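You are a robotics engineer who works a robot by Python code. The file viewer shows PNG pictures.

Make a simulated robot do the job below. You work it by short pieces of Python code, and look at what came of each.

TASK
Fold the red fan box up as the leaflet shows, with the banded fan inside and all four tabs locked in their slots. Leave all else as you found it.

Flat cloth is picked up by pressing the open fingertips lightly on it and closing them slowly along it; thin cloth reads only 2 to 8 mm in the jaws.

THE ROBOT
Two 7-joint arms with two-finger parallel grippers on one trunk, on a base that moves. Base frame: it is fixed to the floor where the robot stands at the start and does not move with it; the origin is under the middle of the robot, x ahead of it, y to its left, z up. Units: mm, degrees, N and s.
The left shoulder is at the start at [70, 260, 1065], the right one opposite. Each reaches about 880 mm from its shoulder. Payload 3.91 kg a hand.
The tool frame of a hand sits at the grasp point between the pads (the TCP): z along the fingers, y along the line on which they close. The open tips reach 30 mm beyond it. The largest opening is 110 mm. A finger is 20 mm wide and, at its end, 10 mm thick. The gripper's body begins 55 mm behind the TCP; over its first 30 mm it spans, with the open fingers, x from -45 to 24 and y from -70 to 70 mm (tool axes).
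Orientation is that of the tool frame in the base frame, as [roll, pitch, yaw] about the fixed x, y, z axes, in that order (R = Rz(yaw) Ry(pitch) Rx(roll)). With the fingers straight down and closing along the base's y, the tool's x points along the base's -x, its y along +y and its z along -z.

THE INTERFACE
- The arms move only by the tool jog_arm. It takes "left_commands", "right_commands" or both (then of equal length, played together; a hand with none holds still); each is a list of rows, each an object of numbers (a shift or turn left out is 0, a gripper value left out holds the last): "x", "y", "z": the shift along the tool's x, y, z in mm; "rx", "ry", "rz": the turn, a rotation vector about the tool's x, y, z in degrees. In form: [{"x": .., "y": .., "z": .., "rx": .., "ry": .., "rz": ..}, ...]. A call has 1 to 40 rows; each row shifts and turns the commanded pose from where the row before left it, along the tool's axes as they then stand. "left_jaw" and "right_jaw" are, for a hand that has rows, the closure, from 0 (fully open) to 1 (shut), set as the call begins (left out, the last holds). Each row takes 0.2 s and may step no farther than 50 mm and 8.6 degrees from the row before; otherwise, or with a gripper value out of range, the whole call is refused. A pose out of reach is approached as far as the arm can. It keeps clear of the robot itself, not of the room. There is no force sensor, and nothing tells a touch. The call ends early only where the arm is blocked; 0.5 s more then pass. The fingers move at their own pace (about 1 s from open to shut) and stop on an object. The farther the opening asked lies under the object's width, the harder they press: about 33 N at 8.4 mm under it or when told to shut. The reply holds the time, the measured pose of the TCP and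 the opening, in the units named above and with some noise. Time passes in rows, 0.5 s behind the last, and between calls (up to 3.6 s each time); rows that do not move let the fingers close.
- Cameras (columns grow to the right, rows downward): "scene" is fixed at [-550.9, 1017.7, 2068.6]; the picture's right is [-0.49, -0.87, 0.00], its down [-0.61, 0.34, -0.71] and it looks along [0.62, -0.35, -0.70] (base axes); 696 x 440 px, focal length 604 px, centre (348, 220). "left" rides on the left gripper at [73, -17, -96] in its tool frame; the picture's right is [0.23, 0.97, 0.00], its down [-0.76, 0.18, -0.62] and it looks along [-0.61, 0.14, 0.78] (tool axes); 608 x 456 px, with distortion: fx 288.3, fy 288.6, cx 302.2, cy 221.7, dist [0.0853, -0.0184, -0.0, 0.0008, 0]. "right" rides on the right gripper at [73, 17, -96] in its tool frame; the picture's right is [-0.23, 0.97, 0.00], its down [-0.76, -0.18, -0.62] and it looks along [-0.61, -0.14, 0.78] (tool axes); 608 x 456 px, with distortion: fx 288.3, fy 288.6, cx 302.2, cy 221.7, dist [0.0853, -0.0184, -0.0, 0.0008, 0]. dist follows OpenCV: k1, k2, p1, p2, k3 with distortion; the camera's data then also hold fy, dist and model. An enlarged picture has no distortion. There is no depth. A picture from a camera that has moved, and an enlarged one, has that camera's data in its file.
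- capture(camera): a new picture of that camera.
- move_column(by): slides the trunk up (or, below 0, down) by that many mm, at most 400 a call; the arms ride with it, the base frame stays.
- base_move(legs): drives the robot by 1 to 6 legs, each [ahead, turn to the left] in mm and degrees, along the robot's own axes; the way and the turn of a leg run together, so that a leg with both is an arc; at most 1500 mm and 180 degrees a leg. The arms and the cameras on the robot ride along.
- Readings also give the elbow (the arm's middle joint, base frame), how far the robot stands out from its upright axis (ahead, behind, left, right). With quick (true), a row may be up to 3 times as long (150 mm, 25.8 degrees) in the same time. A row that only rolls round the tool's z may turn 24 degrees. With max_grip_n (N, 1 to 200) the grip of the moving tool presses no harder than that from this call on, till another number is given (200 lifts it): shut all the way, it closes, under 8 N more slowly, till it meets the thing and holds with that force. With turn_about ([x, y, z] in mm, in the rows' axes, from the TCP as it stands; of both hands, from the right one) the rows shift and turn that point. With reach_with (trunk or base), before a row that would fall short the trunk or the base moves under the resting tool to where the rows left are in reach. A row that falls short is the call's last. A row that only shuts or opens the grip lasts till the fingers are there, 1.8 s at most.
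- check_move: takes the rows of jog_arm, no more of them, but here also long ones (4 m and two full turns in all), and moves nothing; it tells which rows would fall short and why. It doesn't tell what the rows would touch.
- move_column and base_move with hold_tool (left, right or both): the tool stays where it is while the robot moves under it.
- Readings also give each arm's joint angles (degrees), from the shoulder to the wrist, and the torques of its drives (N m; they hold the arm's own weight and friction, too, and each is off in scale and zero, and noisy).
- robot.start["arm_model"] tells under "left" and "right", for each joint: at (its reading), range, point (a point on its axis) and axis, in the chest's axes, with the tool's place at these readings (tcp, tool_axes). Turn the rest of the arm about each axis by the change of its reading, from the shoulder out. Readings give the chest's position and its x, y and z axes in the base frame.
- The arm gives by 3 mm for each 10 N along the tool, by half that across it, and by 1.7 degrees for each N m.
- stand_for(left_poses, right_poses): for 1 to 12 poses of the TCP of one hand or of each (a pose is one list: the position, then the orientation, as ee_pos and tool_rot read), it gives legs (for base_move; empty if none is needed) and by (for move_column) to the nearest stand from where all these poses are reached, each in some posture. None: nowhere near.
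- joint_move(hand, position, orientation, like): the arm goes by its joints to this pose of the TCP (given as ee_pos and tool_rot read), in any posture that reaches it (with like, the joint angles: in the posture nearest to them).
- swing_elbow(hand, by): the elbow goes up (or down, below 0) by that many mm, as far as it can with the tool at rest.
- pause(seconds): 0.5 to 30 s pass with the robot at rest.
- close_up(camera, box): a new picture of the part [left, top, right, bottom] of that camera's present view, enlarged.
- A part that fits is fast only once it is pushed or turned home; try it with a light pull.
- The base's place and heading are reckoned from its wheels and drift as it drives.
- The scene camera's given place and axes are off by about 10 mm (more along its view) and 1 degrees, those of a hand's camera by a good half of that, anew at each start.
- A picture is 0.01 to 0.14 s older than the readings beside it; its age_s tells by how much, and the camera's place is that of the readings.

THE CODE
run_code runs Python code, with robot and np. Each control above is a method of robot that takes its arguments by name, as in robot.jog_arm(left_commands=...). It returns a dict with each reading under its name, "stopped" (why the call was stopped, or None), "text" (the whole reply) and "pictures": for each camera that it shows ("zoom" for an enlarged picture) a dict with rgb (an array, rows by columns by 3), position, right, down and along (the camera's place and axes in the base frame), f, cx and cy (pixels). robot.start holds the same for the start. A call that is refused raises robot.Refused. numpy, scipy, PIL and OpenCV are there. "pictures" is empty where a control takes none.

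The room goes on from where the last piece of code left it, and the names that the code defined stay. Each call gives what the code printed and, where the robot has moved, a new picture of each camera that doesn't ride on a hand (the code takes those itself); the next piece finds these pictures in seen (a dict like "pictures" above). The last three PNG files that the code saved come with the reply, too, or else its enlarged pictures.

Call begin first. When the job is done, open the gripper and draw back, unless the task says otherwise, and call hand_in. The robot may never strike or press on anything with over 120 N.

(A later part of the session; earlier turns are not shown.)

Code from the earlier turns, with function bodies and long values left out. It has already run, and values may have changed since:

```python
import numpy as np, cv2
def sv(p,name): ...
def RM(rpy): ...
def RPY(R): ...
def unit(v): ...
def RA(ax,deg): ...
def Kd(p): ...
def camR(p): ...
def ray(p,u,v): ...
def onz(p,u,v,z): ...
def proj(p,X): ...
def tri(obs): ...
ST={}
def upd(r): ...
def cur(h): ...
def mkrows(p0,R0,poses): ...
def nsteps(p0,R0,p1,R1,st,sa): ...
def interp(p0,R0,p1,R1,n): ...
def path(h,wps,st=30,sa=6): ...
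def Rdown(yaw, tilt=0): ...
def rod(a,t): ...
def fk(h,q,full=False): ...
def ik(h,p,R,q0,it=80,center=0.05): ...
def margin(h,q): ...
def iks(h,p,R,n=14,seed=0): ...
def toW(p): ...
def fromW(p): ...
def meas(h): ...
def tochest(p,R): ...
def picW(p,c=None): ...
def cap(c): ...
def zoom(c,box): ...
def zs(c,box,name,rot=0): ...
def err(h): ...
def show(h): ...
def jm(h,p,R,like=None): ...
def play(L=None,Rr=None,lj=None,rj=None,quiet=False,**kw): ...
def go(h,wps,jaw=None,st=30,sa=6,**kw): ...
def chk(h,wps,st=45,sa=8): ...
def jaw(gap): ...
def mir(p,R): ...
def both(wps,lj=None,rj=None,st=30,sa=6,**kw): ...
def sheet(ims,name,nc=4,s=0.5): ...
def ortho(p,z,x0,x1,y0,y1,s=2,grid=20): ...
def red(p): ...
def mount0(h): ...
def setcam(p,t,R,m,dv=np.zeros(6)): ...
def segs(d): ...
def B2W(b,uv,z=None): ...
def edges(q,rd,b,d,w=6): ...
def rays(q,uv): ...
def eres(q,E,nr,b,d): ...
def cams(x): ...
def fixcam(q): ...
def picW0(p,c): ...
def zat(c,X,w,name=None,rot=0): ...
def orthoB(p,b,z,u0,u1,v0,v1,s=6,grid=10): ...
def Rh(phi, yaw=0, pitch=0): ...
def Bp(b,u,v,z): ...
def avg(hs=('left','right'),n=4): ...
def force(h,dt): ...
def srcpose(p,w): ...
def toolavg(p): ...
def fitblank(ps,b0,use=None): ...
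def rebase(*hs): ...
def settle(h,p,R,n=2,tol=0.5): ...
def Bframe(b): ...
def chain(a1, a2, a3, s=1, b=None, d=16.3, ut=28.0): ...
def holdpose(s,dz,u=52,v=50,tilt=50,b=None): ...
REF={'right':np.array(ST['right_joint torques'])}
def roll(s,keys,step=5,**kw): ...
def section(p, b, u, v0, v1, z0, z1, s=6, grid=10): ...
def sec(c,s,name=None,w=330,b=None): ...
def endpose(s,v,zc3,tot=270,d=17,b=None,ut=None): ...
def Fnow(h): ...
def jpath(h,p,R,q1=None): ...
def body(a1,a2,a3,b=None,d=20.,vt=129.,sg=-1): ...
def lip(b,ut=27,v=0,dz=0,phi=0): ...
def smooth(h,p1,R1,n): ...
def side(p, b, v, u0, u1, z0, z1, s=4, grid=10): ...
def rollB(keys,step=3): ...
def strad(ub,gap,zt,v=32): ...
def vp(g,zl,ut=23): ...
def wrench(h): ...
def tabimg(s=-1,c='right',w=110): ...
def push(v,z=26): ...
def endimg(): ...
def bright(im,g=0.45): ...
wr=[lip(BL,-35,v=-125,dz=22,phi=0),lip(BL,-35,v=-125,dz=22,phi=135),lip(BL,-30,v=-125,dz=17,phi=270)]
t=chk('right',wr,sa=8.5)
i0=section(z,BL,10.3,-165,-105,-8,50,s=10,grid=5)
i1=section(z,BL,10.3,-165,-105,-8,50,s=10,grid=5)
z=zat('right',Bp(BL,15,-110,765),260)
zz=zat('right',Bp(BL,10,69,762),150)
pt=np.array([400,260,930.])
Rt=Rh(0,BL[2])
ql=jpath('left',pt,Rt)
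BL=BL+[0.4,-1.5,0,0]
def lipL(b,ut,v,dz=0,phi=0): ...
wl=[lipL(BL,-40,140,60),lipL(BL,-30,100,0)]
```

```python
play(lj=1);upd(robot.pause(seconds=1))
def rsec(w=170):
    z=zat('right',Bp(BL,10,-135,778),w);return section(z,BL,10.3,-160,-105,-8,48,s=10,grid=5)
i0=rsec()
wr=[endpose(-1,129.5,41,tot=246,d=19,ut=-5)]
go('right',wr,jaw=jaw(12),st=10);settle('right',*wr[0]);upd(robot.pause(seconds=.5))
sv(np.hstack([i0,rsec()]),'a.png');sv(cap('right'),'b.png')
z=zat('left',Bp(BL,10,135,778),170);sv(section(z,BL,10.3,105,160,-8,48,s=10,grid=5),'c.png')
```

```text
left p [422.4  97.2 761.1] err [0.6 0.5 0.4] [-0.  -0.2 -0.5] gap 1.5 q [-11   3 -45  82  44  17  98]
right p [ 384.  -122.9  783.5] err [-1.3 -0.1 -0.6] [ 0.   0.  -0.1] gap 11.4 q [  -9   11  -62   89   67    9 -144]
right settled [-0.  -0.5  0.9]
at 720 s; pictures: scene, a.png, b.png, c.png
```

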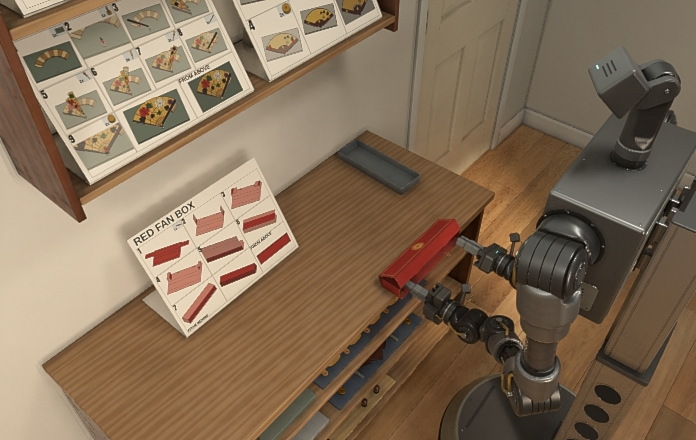

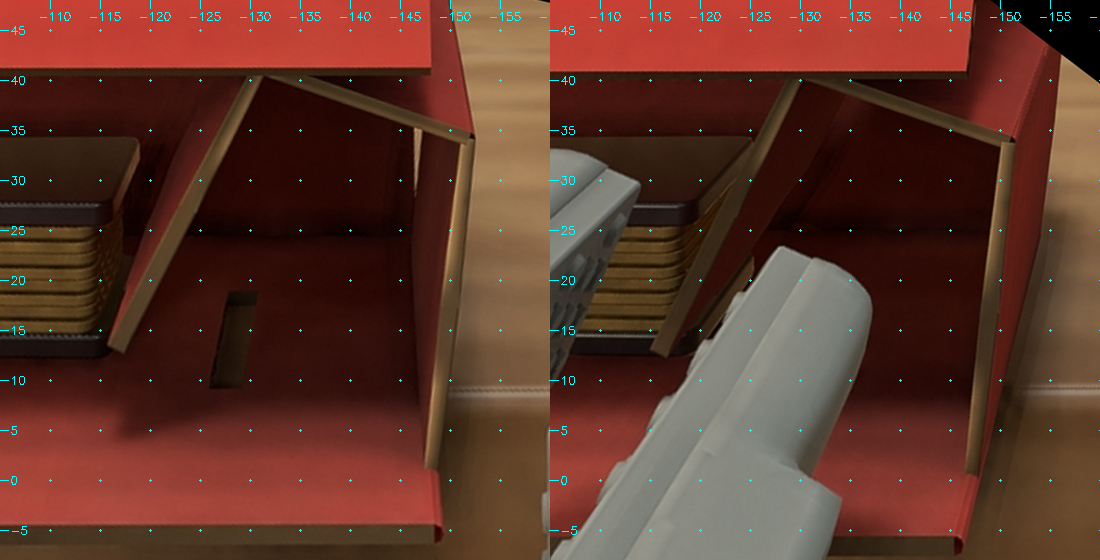

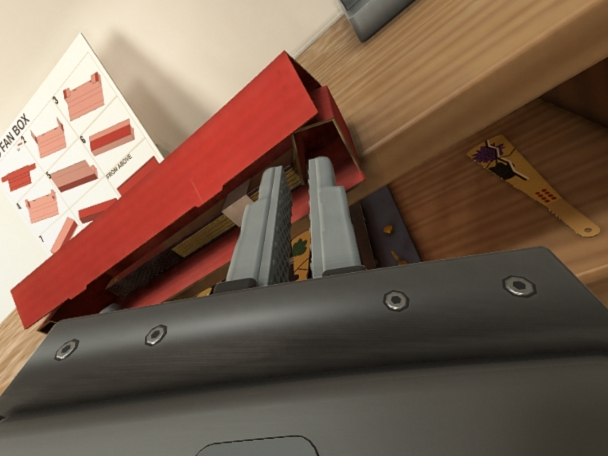

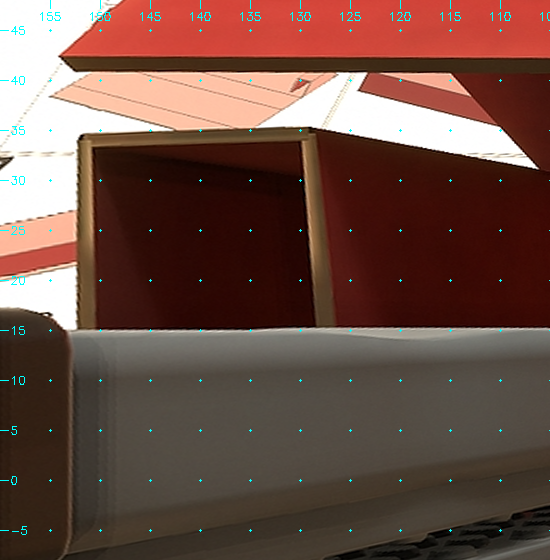

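```python
UT=28;DD=18.5
go('right',[endpose(-1,130.5,40,tot=243,d=DD,ut=5)],jaw=jaw(9),st=4);settle('right',*endpose(-1,130.5,40,tot=243,d=DD,ut=7))
REF['right']=np.array(ST['right_joint torques'])
go('right',[endpose(-1,130.5,40,tot=243,d=DD)],st=3);print(Fnow('right').round(1))
play(rj=1);upd(robot.pause(seconds=1));i0=rsec()
go('right',[endpose(-1,128,39.5,tot=256,d=DD),endpose(-1,125.2,38,tot=270,d=DD)],st=2,sa=3);upd(robot.pause(seconds=.7))
sv(np.hstack([i0,rsec()]),'a.png');sv(cap('right'),'b.png')
```

```text
right p [ 395.5 -126.2  785.9] err [ 0.3 -2.6  1.9] [0.3 0.1 0.2] gap 9.4 q [  -8   11  -61   89   66    8 -140]
right settled [ 1.6  0.5 -0.9]
right p [ 416.  -125.3  785.1] err [-2.2 -0.9  1.1] [0.2 0.1 0.1] gap 9.4 q [  -6   11  -60   87   64    7 -140]
[-3.   0.   0.8]
right p [ 415.9 -125.3  785. ] err [-2.3 -0.8  1. ] [-0.1 -0.2  0.2] gap 0.8 q [  -6   10  -60   87   64    7 -140]
right p [ 417.1 -128.5  782. ] err [-1.  -0.9  2. ] [ 0.  -0.3  0.2] gap 0.8 q [  -4   12  -64   86   68    6 -164]
at 729 s; pictures: scene, a.png, b.png
```

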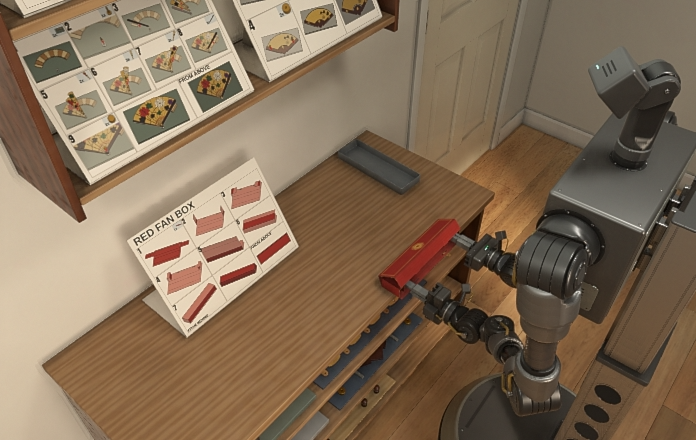

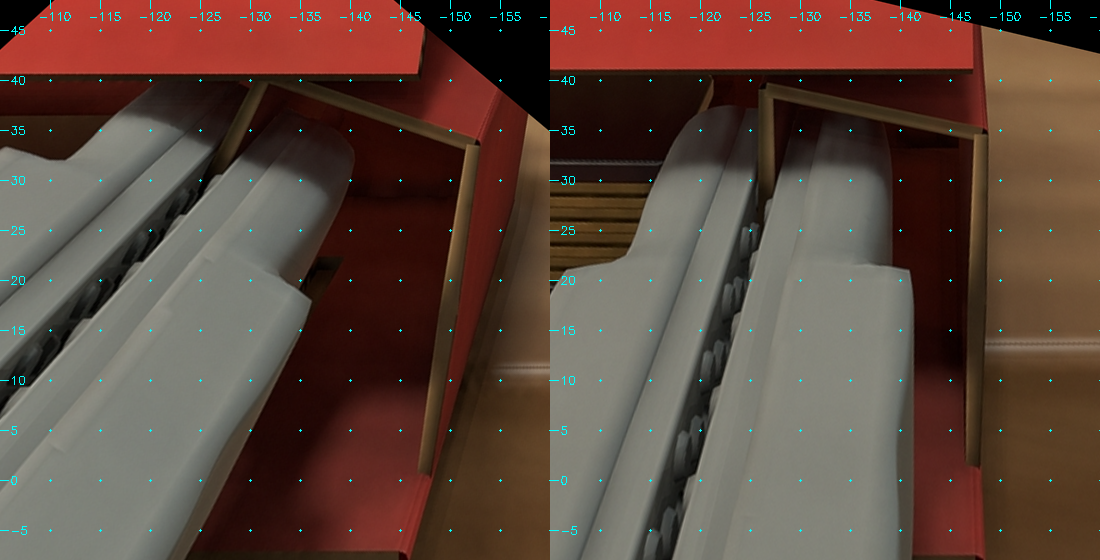

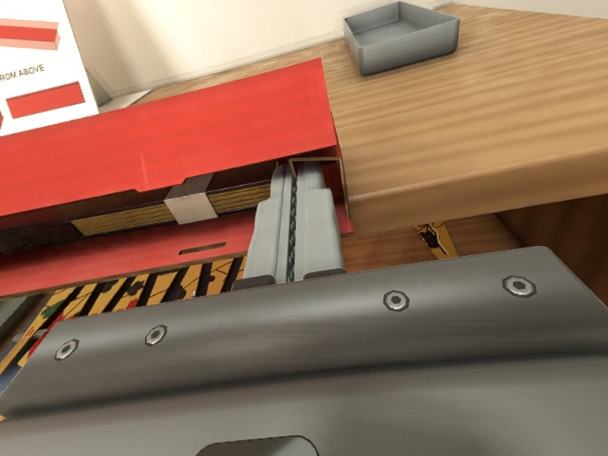

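```python
go('right',[endpose(-1,124.0,36,d=DD)],st=2,quiet=True);upd(robot.pause(seconds=.7));ims=[rsec()]
REF['right']=np.array(ST['right_joint torques'])
for zc in (34.5,33.3,32.2,31.2,30.2):
    go('right',[endpose(-1,124.0,zc,d=DD)],quiet=True);upd(robot.pause(seconds=.5));F=Fnow('right');print(zc,meas('right')[0].round(1),err('right')[0].round(1),F.round(1))
    ims.append(rsec())
    if F[2]>4:break
sheet(ims,'a.png',nc=3,s=0.9)
```

```text
34.5 [ 417.1 -127.4  777.1] [-1.1 -1.1  0.6] [ 2.5 -0.3  0.2]
33.3 [ 415.9 -127.4  775.8] [-2.3 -1.1  0.5] [2.1 0.5 1.6]
32.2 [ 415.9 -127.4  775.7] [-2.3 -1.1  1.5] [ 2.4 -0.3  3.4]
31.2 [ 415.8 -127.4  775.5] [-2.4 -1.1  2.3] [ 1.6 -0.5  7.4]
at 734 s; pictures: scene, a.png
```

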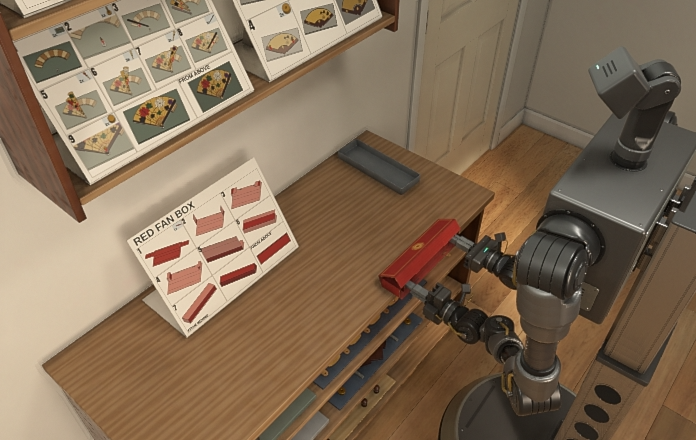

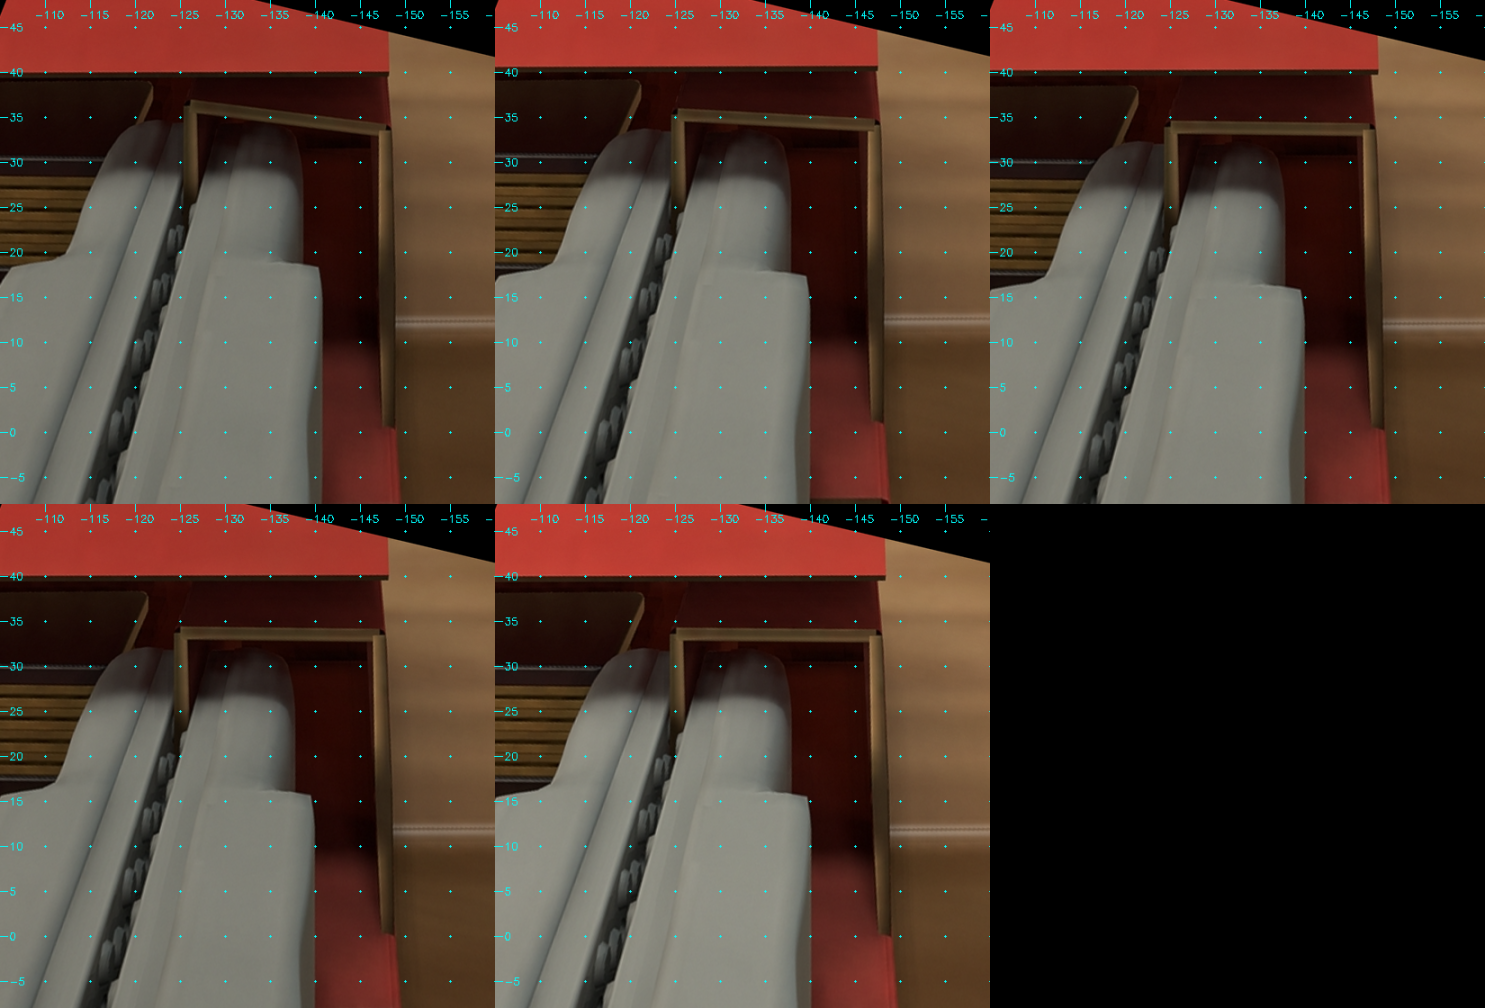

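```python
go('right',[endpose(-1,124.8,31.8,d=DD)],quiet=True);upd(robot.pause(seconds=3));print(Fnow('right').round(1));ims=[rsec()]
play(rj=jaw(8));upd(robot.pause(seconds=1.5));ims.append(rsec())
p,R=cur('right');go('right',[(p+[0,0,2],R)],quiet=True);p,R=cur('right')
go('right',[(p-R[:,2]*42,R)],st=5);play(rj=jaw(60),quiet=True);upd(robot.pause(seconds=10));ims.append(rsec())
sheet(ims,'a.png',nc=3,s=0.9);zat('right',Bp(BL,25,-128,770),100,'b.png')
```

```text
[1.  1.3 7.1]
right p [ 417.1 -126.9  775.9] err [-1.1  0.2  2.1] [-0.3  0.1  0. ] gap 7.8 q [  -4   11  -63   84   68    6 -164]
right p [ 374.8 -126.1  776.6] err [-1.3 -0.6  0.8] [-0.3  0.2  0.1] gap 7.8 q [  -8   12  -66   87   71    8 -165]
at 754 s; pictures: scene, a.png, b.png
```

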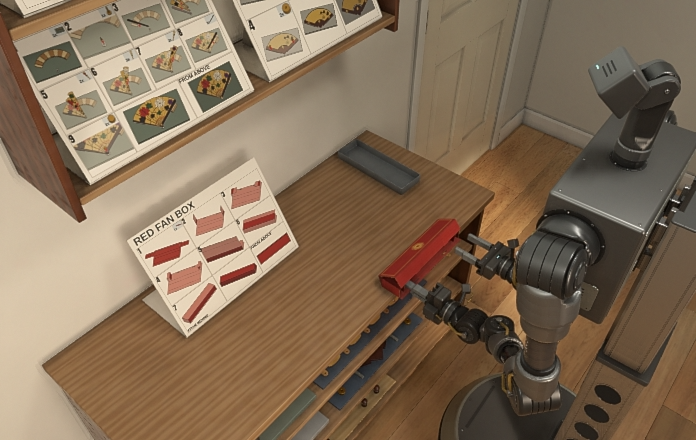

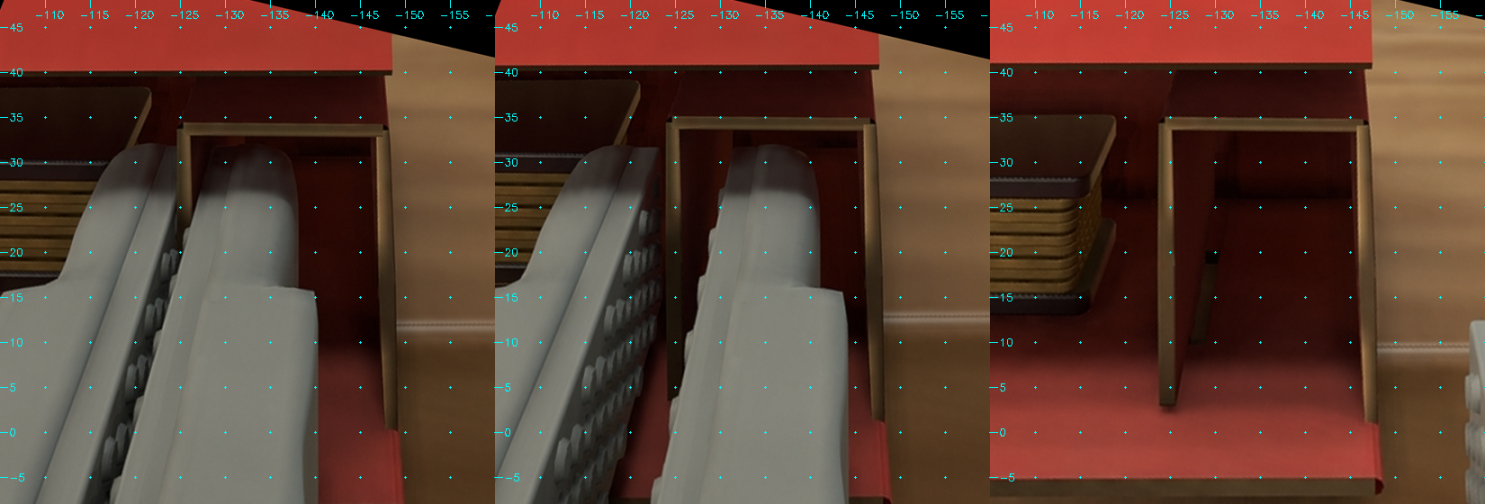

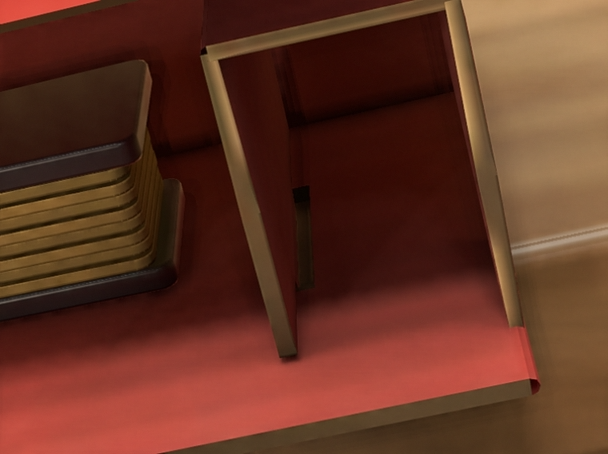

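```python
def fing(zc,ut=26,v=124.6): return Bp(BL,ut-30,-v,760.5+zc),endpose(-1,125,34)[1]
go('right',[fing(17,0)],jaw=jaw(8),st=8);settle('right',*fing(17,2))
go('right',[fing(18,26)],st=4);upd(robot.pause(seconds=.5));ims=[rsec()]
def lsec():
    z=zat('right',Bp(BL,10,-135,778),170);return section(z,BL,10.3,-160,-105,-12,44,s=10,grid=5)
ims=[lsec()];REF['right']=np.array(ST['right_joint torques'])
for zc in(21,22.5,23.5,24.5):
    go('right',[fing(zc)],st=2,quiet=True);upd(robot.pause(seconds=.7));print(zc,meas('right')[0].round(1),Fnow('right').round(1));ims.append(lsec())
sheet(ims,'a.png',nc=3,s=0.9)
```

```text
right p [ 388.4 -126.1  777.9] err [-1.7 -0.2  0.4] [-0.3  0.1 -0.1] gap 8.3 q [  -7   12  -66   86   70    7 -165]
right settled [ 0.   1.3 -0.5]
right p [ 414.4 -128.2  777.6] err [-1.7 -1.4 -0.9] [ 0.  -0.1  0.3] gap 8.3 q [  -4   12  -64   85   68    6 -163]
21 [ 414.4 -127.9  782.4] [-0.7 -0.1  0.3]
22.5 [ 415.5 -127.5  784.5] [-0.2 -0.1  0.3]
23.5 [ 414.9 -126.   784.9] [-0.3  1.  -1.2]
24.5 [ 414.7 -127.9  785.9] [-0.2  0.7 -1.5]
at 763 s; pictures: scene, a.png
```

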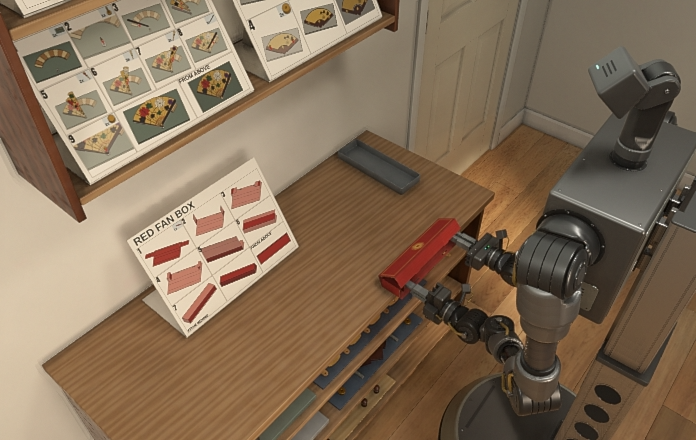

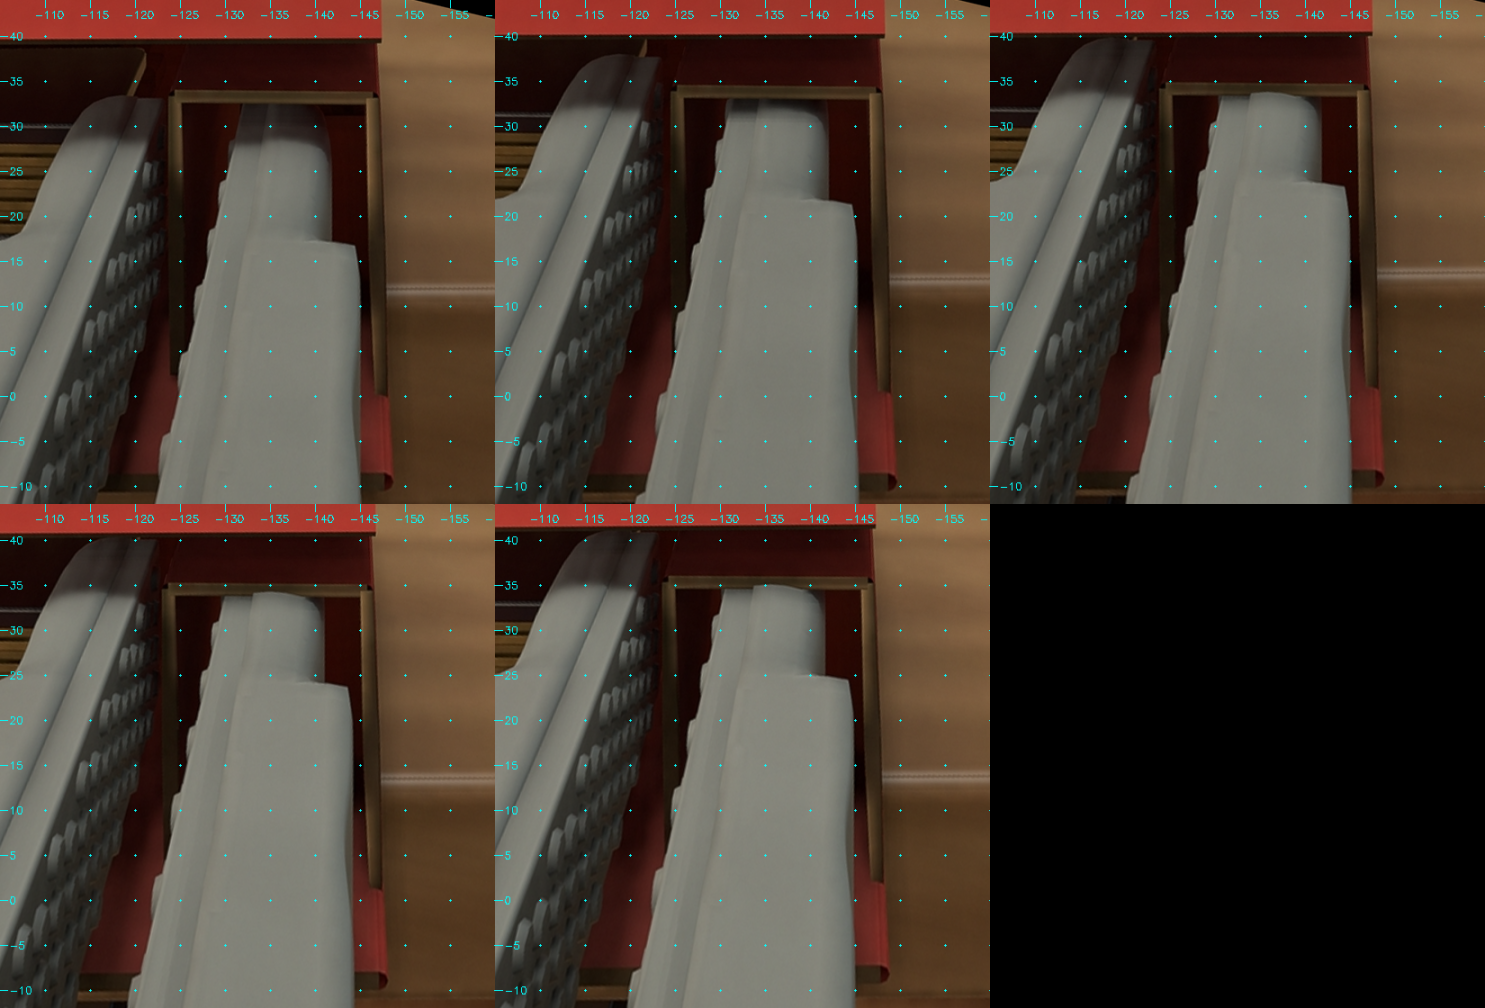

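```python
go('right',[fing(18)],st=2,quiet=True);go('right',[fing(18,-25)],st=5,quiet=True)
play(rj=jaw(50),quiet=True);upd(robot.pause(seconds=.5));i0=rsec()
go('right',[lip(BL,-35,v=-125,dz=22,phi=135),lip(BL,-35,v=-110,dz=15,phi=0)],sa=8,jaw=jaw(24))
play(lj=jaw(20),quiet=True);upd(robot.pause(seconds=.5))
go('left',[lipL(BL,-30,100)],st=7,quiet=True)
zl=zat('left',Bp(BL,10,135,778),130)
go('left',[lipL(BL,-45,160,40),([400,260,930.],Rh(0,BL[2]))],st=25)
sv(np.hstack([i0,section(zl,BL,10.3,105,160,-8,48,s=10,grid=5)]),'a.png')
pt=np.array([470,290,1000.]);Rt=Rdown(180);ql=jpath('left',pt,Rt)
```

```text
right p [ 355.2 -110.5  776.3] err [-0.6 -0.5  0.8] [ 0.1 -0.3  0.1] gap 23.6 q [-28  -5 -26  93  26  26  84]
left p [401.3 260.8 930.1] err [1.3 0.8 0.1] [ 0.1  0.3 -0.3] gap 20.6 q [-20  31 -39 128  44  -9  95]
[-19.7  31.4 -39.  128.1  44.3  -8.9  95.1] [ 108.   39. -117.  115.  -70.    6.  -17.]
   [406. 254. 931.] [ 1.   -0.06 -0.  ]
   [440. 101. 999.] [ 0.82 -0.54  0.19]
   [ 410.   -5. 1029.] [ 0.43 -0.89  0.17]
   [ 373.  -37. 1004.] [ 0.04 -0.99 -0.11]
   [375.  12. 955.] [-0.15 -0.83 -0.53]
   [423. 129. 941.] [-0.12 -0.47 -0.88]
   [ 475.  283. 1000.] [-0.  0. -1.]
at 780 s; pictures: scene, a.png
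```

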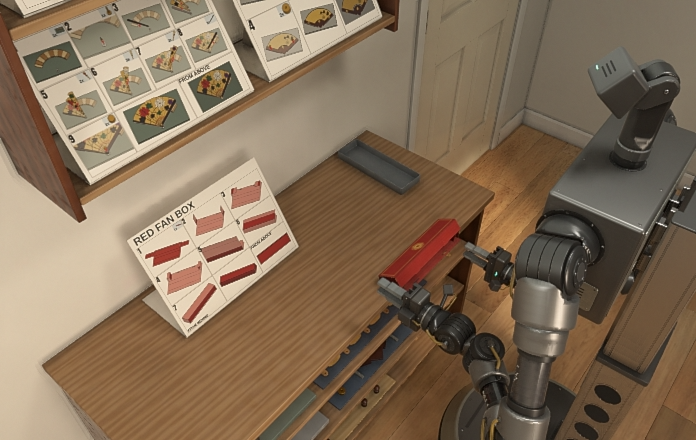

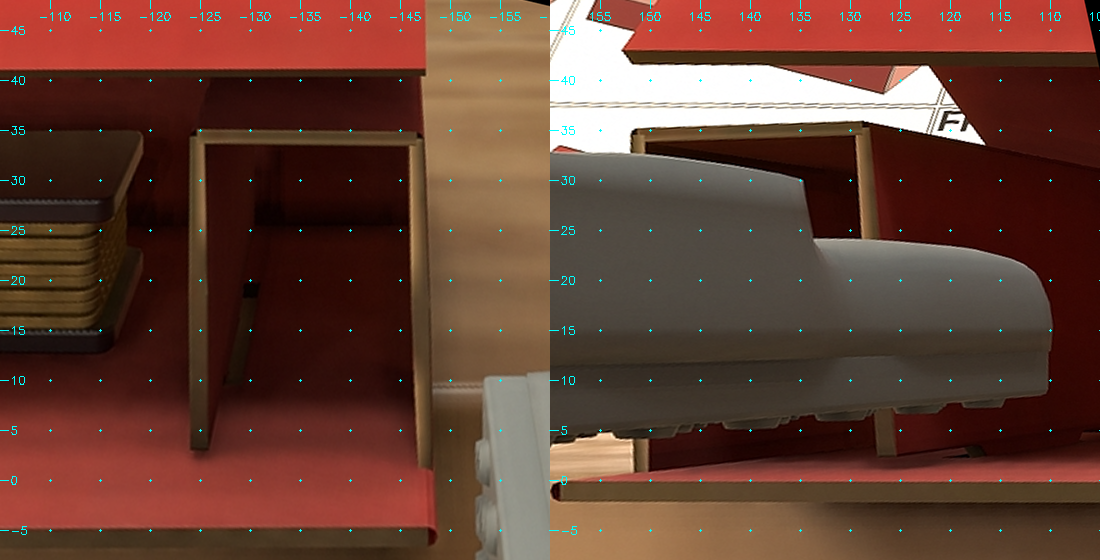

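```python
go('right',[lip(BL,-25,v=0)],st=20);settle('right',*lip(BL,-8))
go('right',[lip(BL,19)],st=7);settle('right',*lip(BL,24,dz=0.3))
play(rj=1);upd(robot.pause(seconds=1))
def fingL(zc,ut=26,v=125.0): return Bp(BL,ut-30,v,760.5+zc),endpose(1,125,34)[1]
wl=[([380,230,880.],Rh(135,BL[2])),lipL(BL,-50,190,40,270),fingL(17,-20)]
assert 'every row' in chk('left',wl+[fingL(18)],sa=8.5)
go('left',wl,jaw=jaw(50),sa=8);upd(robot.pause(seconds=.7))
def Lsec(w=150):
    z=zat('left',Bp(BL,10,135,778),w);return section(z,BL,10.3,105,160,-12,44,s=10,grid=5)
sv(Lsec(),'a.png');zat('left',Bp(BL,25,128,770),100,'b.png')
```

```text
right p [368.7  -1.6 760.4] err [-1.3 -1.2 -0.1] [-0.1 -0.2  0. ] gap 23.6 q [ -6  -7 -69  64  75  14 108]
right settled [ 0.1  0.4 -1. ]
right p [414.3  -3.1 762.1] err [ 0.4 -1.1  1.6] [-0.5  0.2 -0. ] gap 23.6 q [  0  -7 -69  62  74   9 110]
right settled [ 0.6  0.4 -0.4]
right p [419.6  -1.6 761.4] err [0.1 0.3 1. ] [-0.4  0.4 -0.1] gap 1.6 q [  4  -7 -76  58  79   2 114]
36 every row is in reach
left p [378.3 133.4 776.1] err [-1.4  9.1 -1.4] [ 0.   0.6 -3.6] gap 50.3 q [  -9   17  -64   91   60    9 -165]
at 798 s; pictures: scene, a.png, b.png
```

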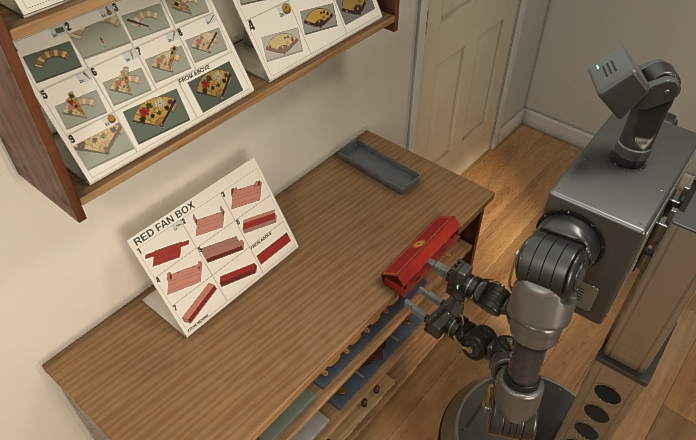

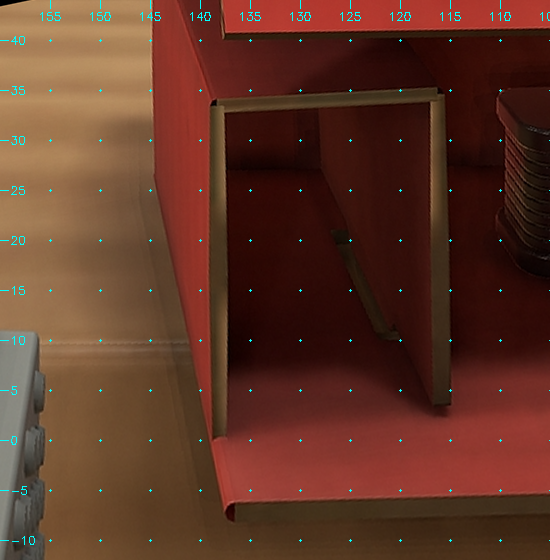

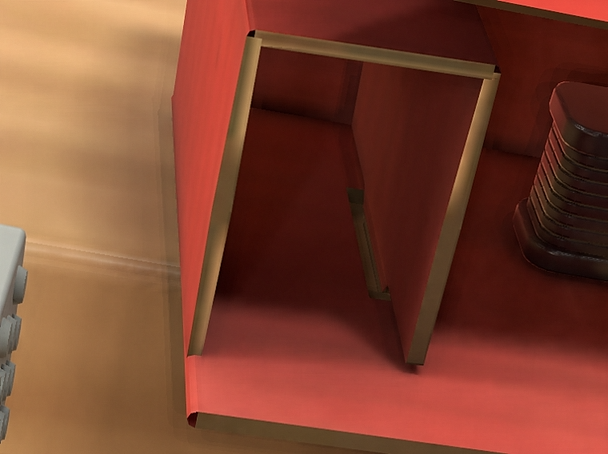

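```python
show('right');print(ST['left_joint torques'],ST['right_joint torques'])
p,R=cur('left');go('left',[(p+[0,50,0],R)],st=12);upd(robot.pause(seconds=.7));show('right');show('left')
print(ST['left_joint torques'],ST['right_joint torques'])
sv(Lsec(),'a.png');sv(np.rot90(cap('right')['rgb'],1),'b.png');zs('scene',[360,205,510,345],'c.png')
```

```text
right p [423.8 -12.5 760.9] err [  4.3 -10.6   0.5] [-0.7 -0.9  2.4] gap 1.1 q [  5  -4 -78  60  78   3 115]
[5.5, -9.95, -6.73, 7.55, -3.1, 1.47, -0.31] [-0.55, -24.31, -10.4, 10.25, -6.25, 1.34, 0.04]
left p [381.6 175.4 777.2] err [ 1.9  1.1 -0.3] [-0.2 -0.1 -0.3] gap 50.3 q [ -10   20  -61   92   61   10 -162]
right p [419.1  -2.7 761. ] err [-0.4 -0.8  0.6] [-0.3  0.   0.2] gap 1.1 q [  4  -7 -76  58  79   2 115]
left p [381.8 175.4 777. ] err [ 2.   1.  -0.5] [-0.3 -0.1 -0.2] gap 50.3 q [ -10   20  -61   92   61   10 -162]
[2.89, 1.02, -1.39, 6.28, 0.77, 1.13, -0.21] [6.65, -10.66, 0.15, 6.59, 1.37, 0.95, 0.14]
at 800 s; pictures: scene, a.png, b.png, c.png
```

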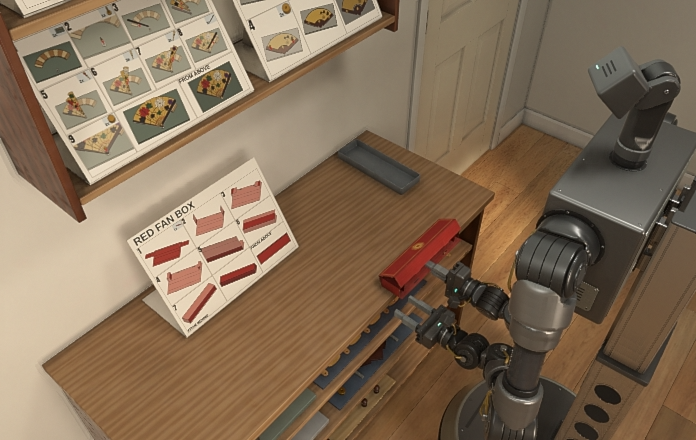

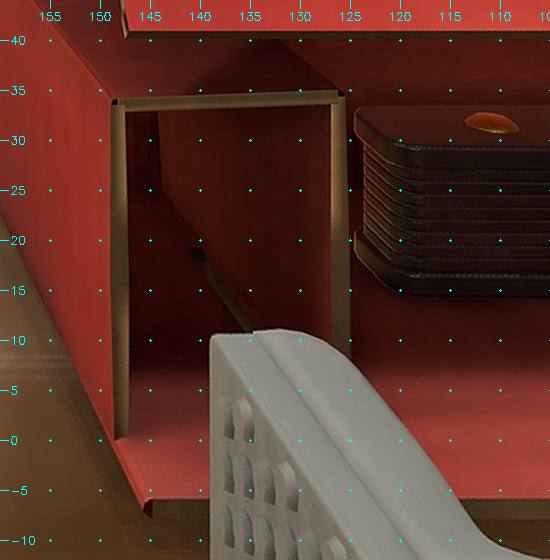

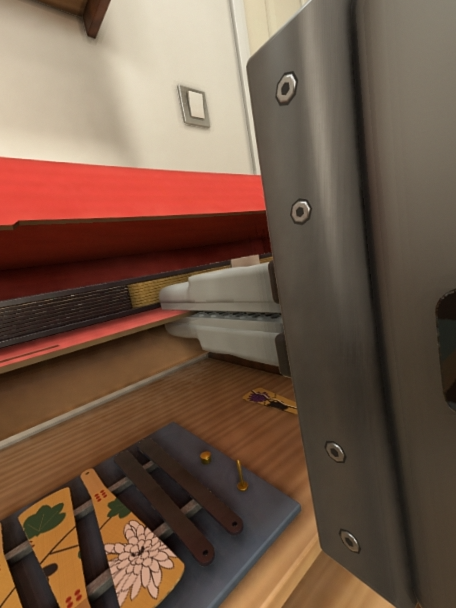

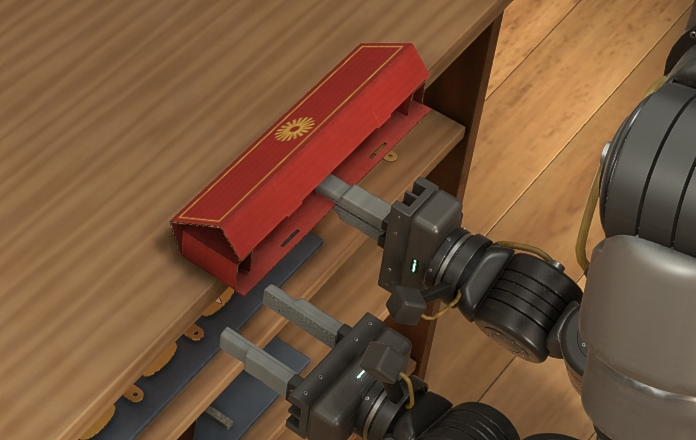

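```python
play(rj=jaw(20),quiet=True);upd(robot.pause(seconds=.5))
go('right',[lip(BL,-15)],st=7,quiet=True);go('right',[lip(BL,-15,v=-97)],st=20,quiet=True);settle('right',*lip(BL,-8,v=-97))
go('right',[lip(BL,19,v=-97)],st=7);settle('right',*lip(BL,23,v=-97,dz=0))
play(rj=1);upd(robot.pause(seconds=1))
go('left',[fingL(17,-15)],st=10);settle('left',*fingL(17,-10));upd(robot.pause(seconds=.5));show('right')
sv(Lsec(),'a.png');zat('left',Bp(BL,25,128,770),100,'b.png')
```

```text
right settled [1.  0.3 1.3]
right p [407.3 -98.  761.3] err [-2.9  1.   0.8] [-0.3 -0.2 -0.2] gap 20.3 q [ -6   5 -60  78  65  11 106]
right settled [ 0.2 -0.1  0.1]
right p [415.6 -99.2 760.4] err [ 1.2  0.1 -0.2] [ 0.1 -0.1  0. ] gap 1.5 q [ -6   5 -59  77  65  11 107]
left p [386.6 123.6 776.4] err [ 1.9 -0.6 -1.1] [-0.3 -0.3 -0.5] gap 50.3 q [  -9   13  -62   89   61   10 -166]
left settled [-0.2 -0.5  0.9]
right p [415.6 -99.1 760.4] err [ 1.3  0.2 -0.2] [ 0.2 -0.2  0. ] gap 1.2 q [ -6   5 -59  77  65  12 107]
at 812 s; pictures: scene, a.png, b.png
```

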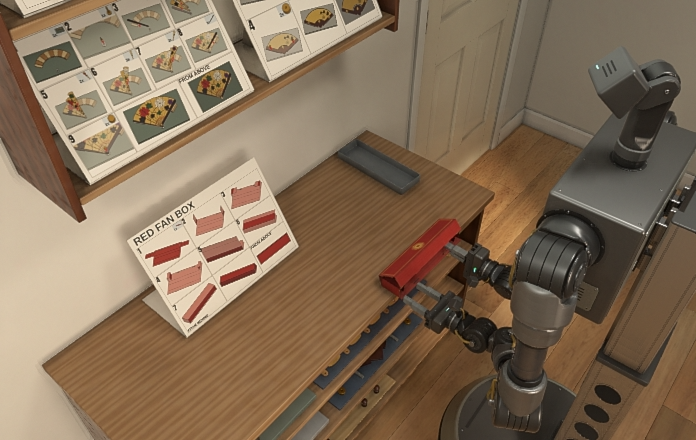

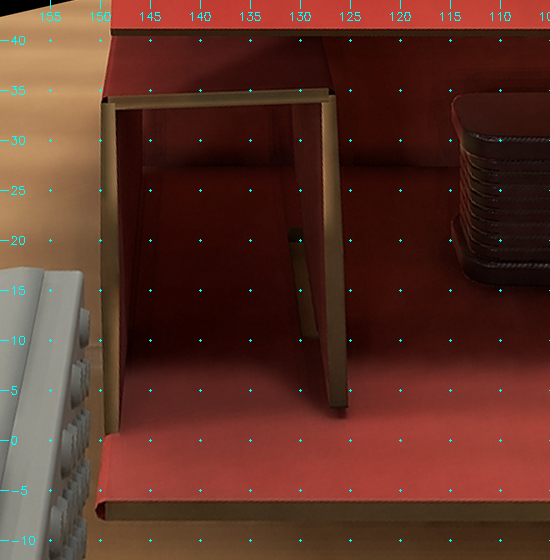

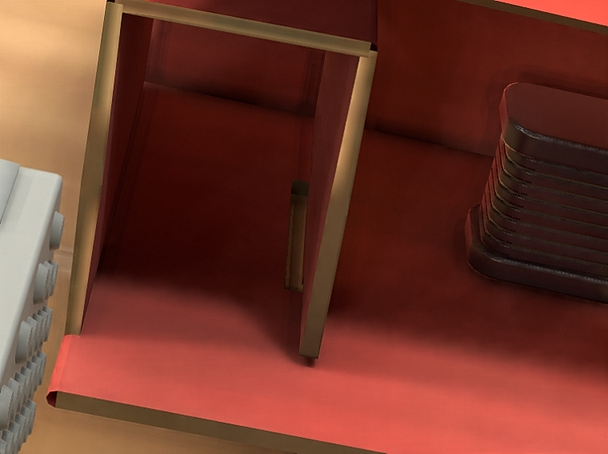

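```python
go('left',[fingL(17,0,126.5)],jaw=jaw(8),st=8);settle('left',*fingL(17,2,126.5))
go('left',[fingL(18,26,126.5)],st=4);upd(robot.pause(seconds=.5));ims=[Lsec()]
REF['left']=np.array(ST['left_joint torques'])
for zc in(21,22.3,23.3,24.3,25.3):
    go('left',[fingL(zc,26,126.5)],st=2,quiet=True);upd(robot.pause(seconds=.7));print(zc,meas('left')[0].round(1),Fnow('left').round(1));ims.append(Lsec())
sheet(ims,'a.png',nc=3,s=0.9)
```

```text
left p [399.6 123.9 777.7] err [-0.2 -1.1  0.2] [ 0.1  0.1 -0.2] gap 9.1 q [  -7   13  -63   88   61    8 -165]
left settled [-0.1 -0.1 -0.2]
left p [425.2 123.8 777.3] err [-0.6 -0.2 -1.2] [-0.3 -0.2  0.3] gap 9.1 q [  -4   12  -61   85   60    7 -164]
21 [424.3 124.9 780.3] [-2.1  1.2  0.9]
22.3 [424.5 123.3 783. ] [-1.4  0.9  0.5]
23.3 [425.2 124.8 784.4] [-1.4  0.8  0.6]
24.3 [424.3 125.4 784.6] [-1.1  0.7  0.5]
25.3 [424.8 124.2 786.2] [-0.9  0.3  0.5]
at 822 s; pictures: scene, a.png
```

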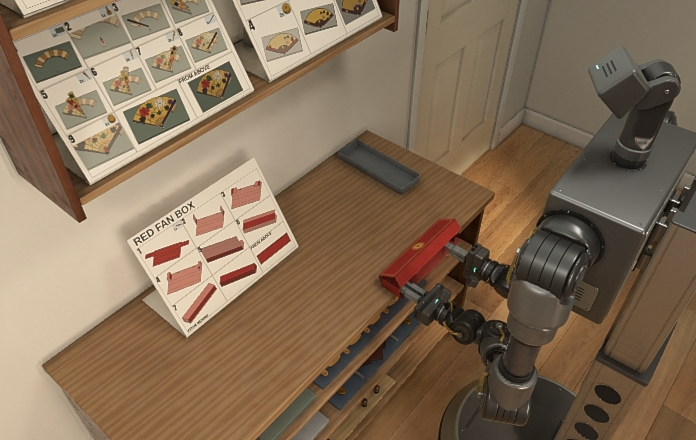

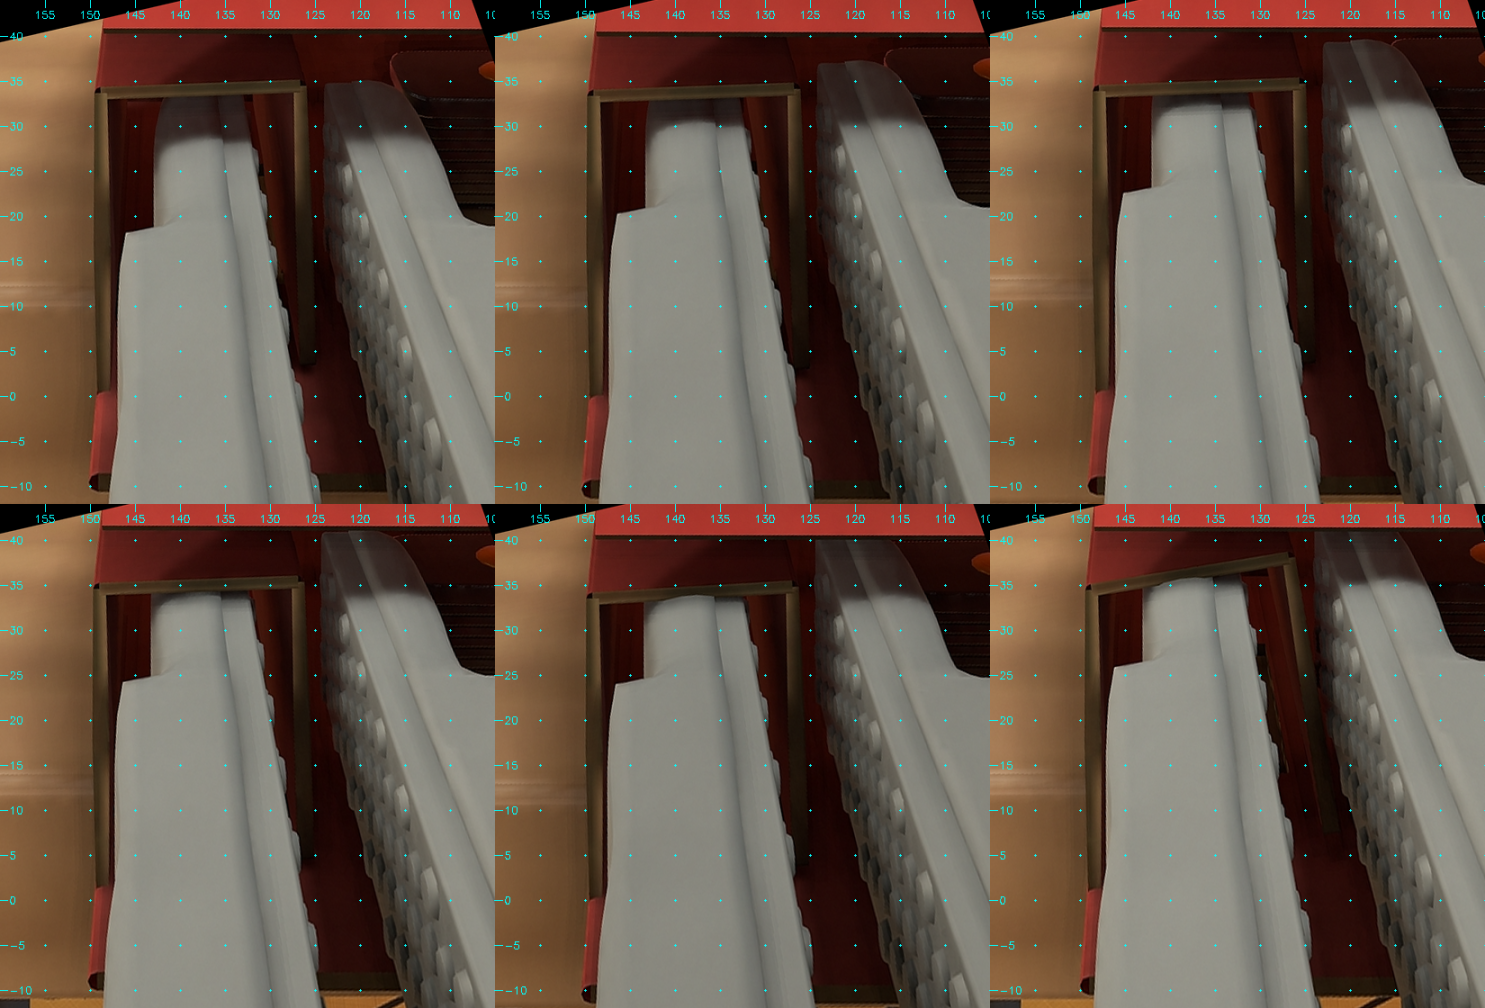

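```python
go('left',[fingL(21,26,125.5)],st=2,quiet=True);upd(robot.pause(seconds=.7));i0=Lsec()
go('left',[endpose(1,128.5,39.5,tot=258,d=18.5,ut=27)],st=2,sa=3);upd(robot.pause(seconds=.7))
sv(np.hstack([i0,Lsec()]),'a.png')
```

```text
left p [425.4 123.3 782.9] err [-1.3  1.1  1. ] [-0.  -0.1  0.3] gap 9.1 q [  -5   12  -59   87   58    7 -154]
at 825 s; pictures: scene, a.png
```

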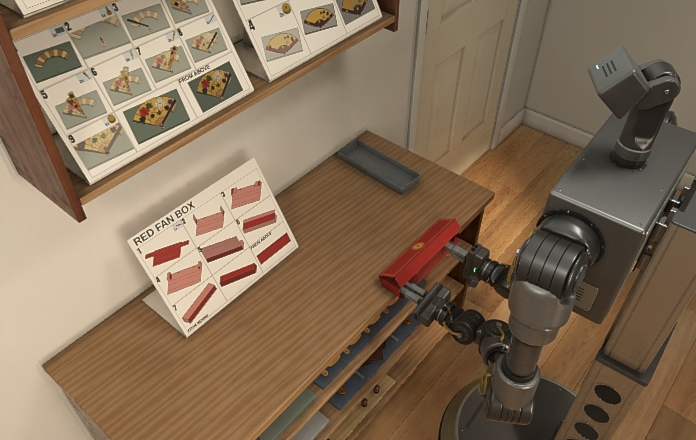

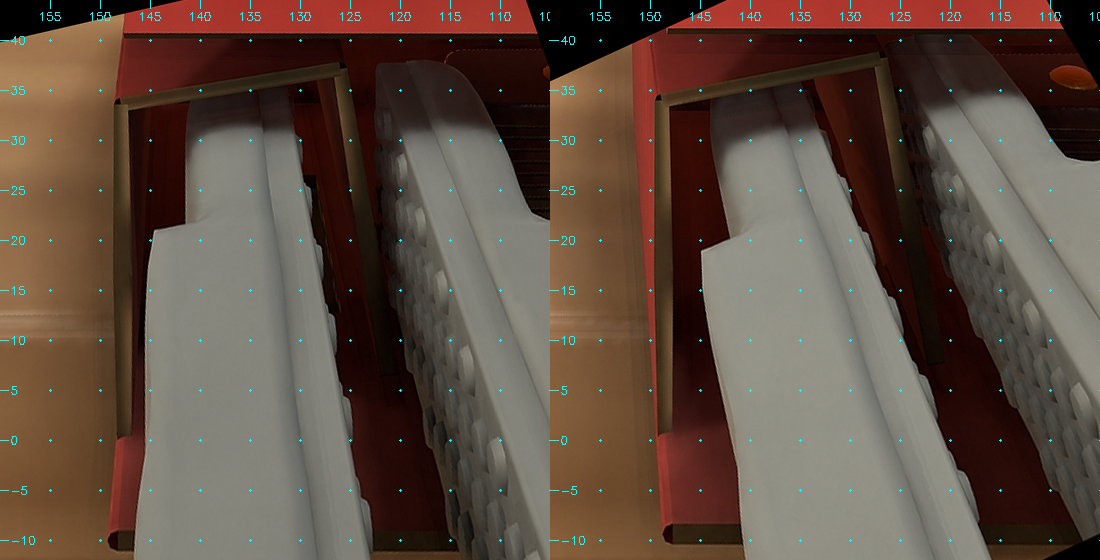

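```python
DD=16.2;UT=27
go('left',[endpose(1,126.8,37.8,tot=260,d=DD)],st=2,sa=3);rebase('left')
play(lj=1);upd(robot.pause(seconds=1));i0=Lsec()
go('left',[endpose(1,126.3,37,tot=270,d=DD)],st=2,sa=3);upd(robot.pause(seconds=.7))
sv(np.hstack([i0,Lsec()]),'a.png')
```

```text
left p [426.8 122.8 782.3] err [ 0.1  1.3 -0. ] [-0.5 -0.2  0.5] gap 9.1 q [  -5   12  -59   87   58    7 -155]
left p [426.7 122.7 782.5] err [-0.1 -0.1  0.2] [ 0.3  0.3 -0.2] gap 1.0 q [  -5   12  -60   87   58    7 -156]
left p [426.6 123.2 781.3] err [-0.2 -0.6  0. ] [ 0.2  0.  -0. ] gap 0.9 q [  -4   13  -61   87   59    6 -165]
at 829 s; pictures: scene, a.png
```

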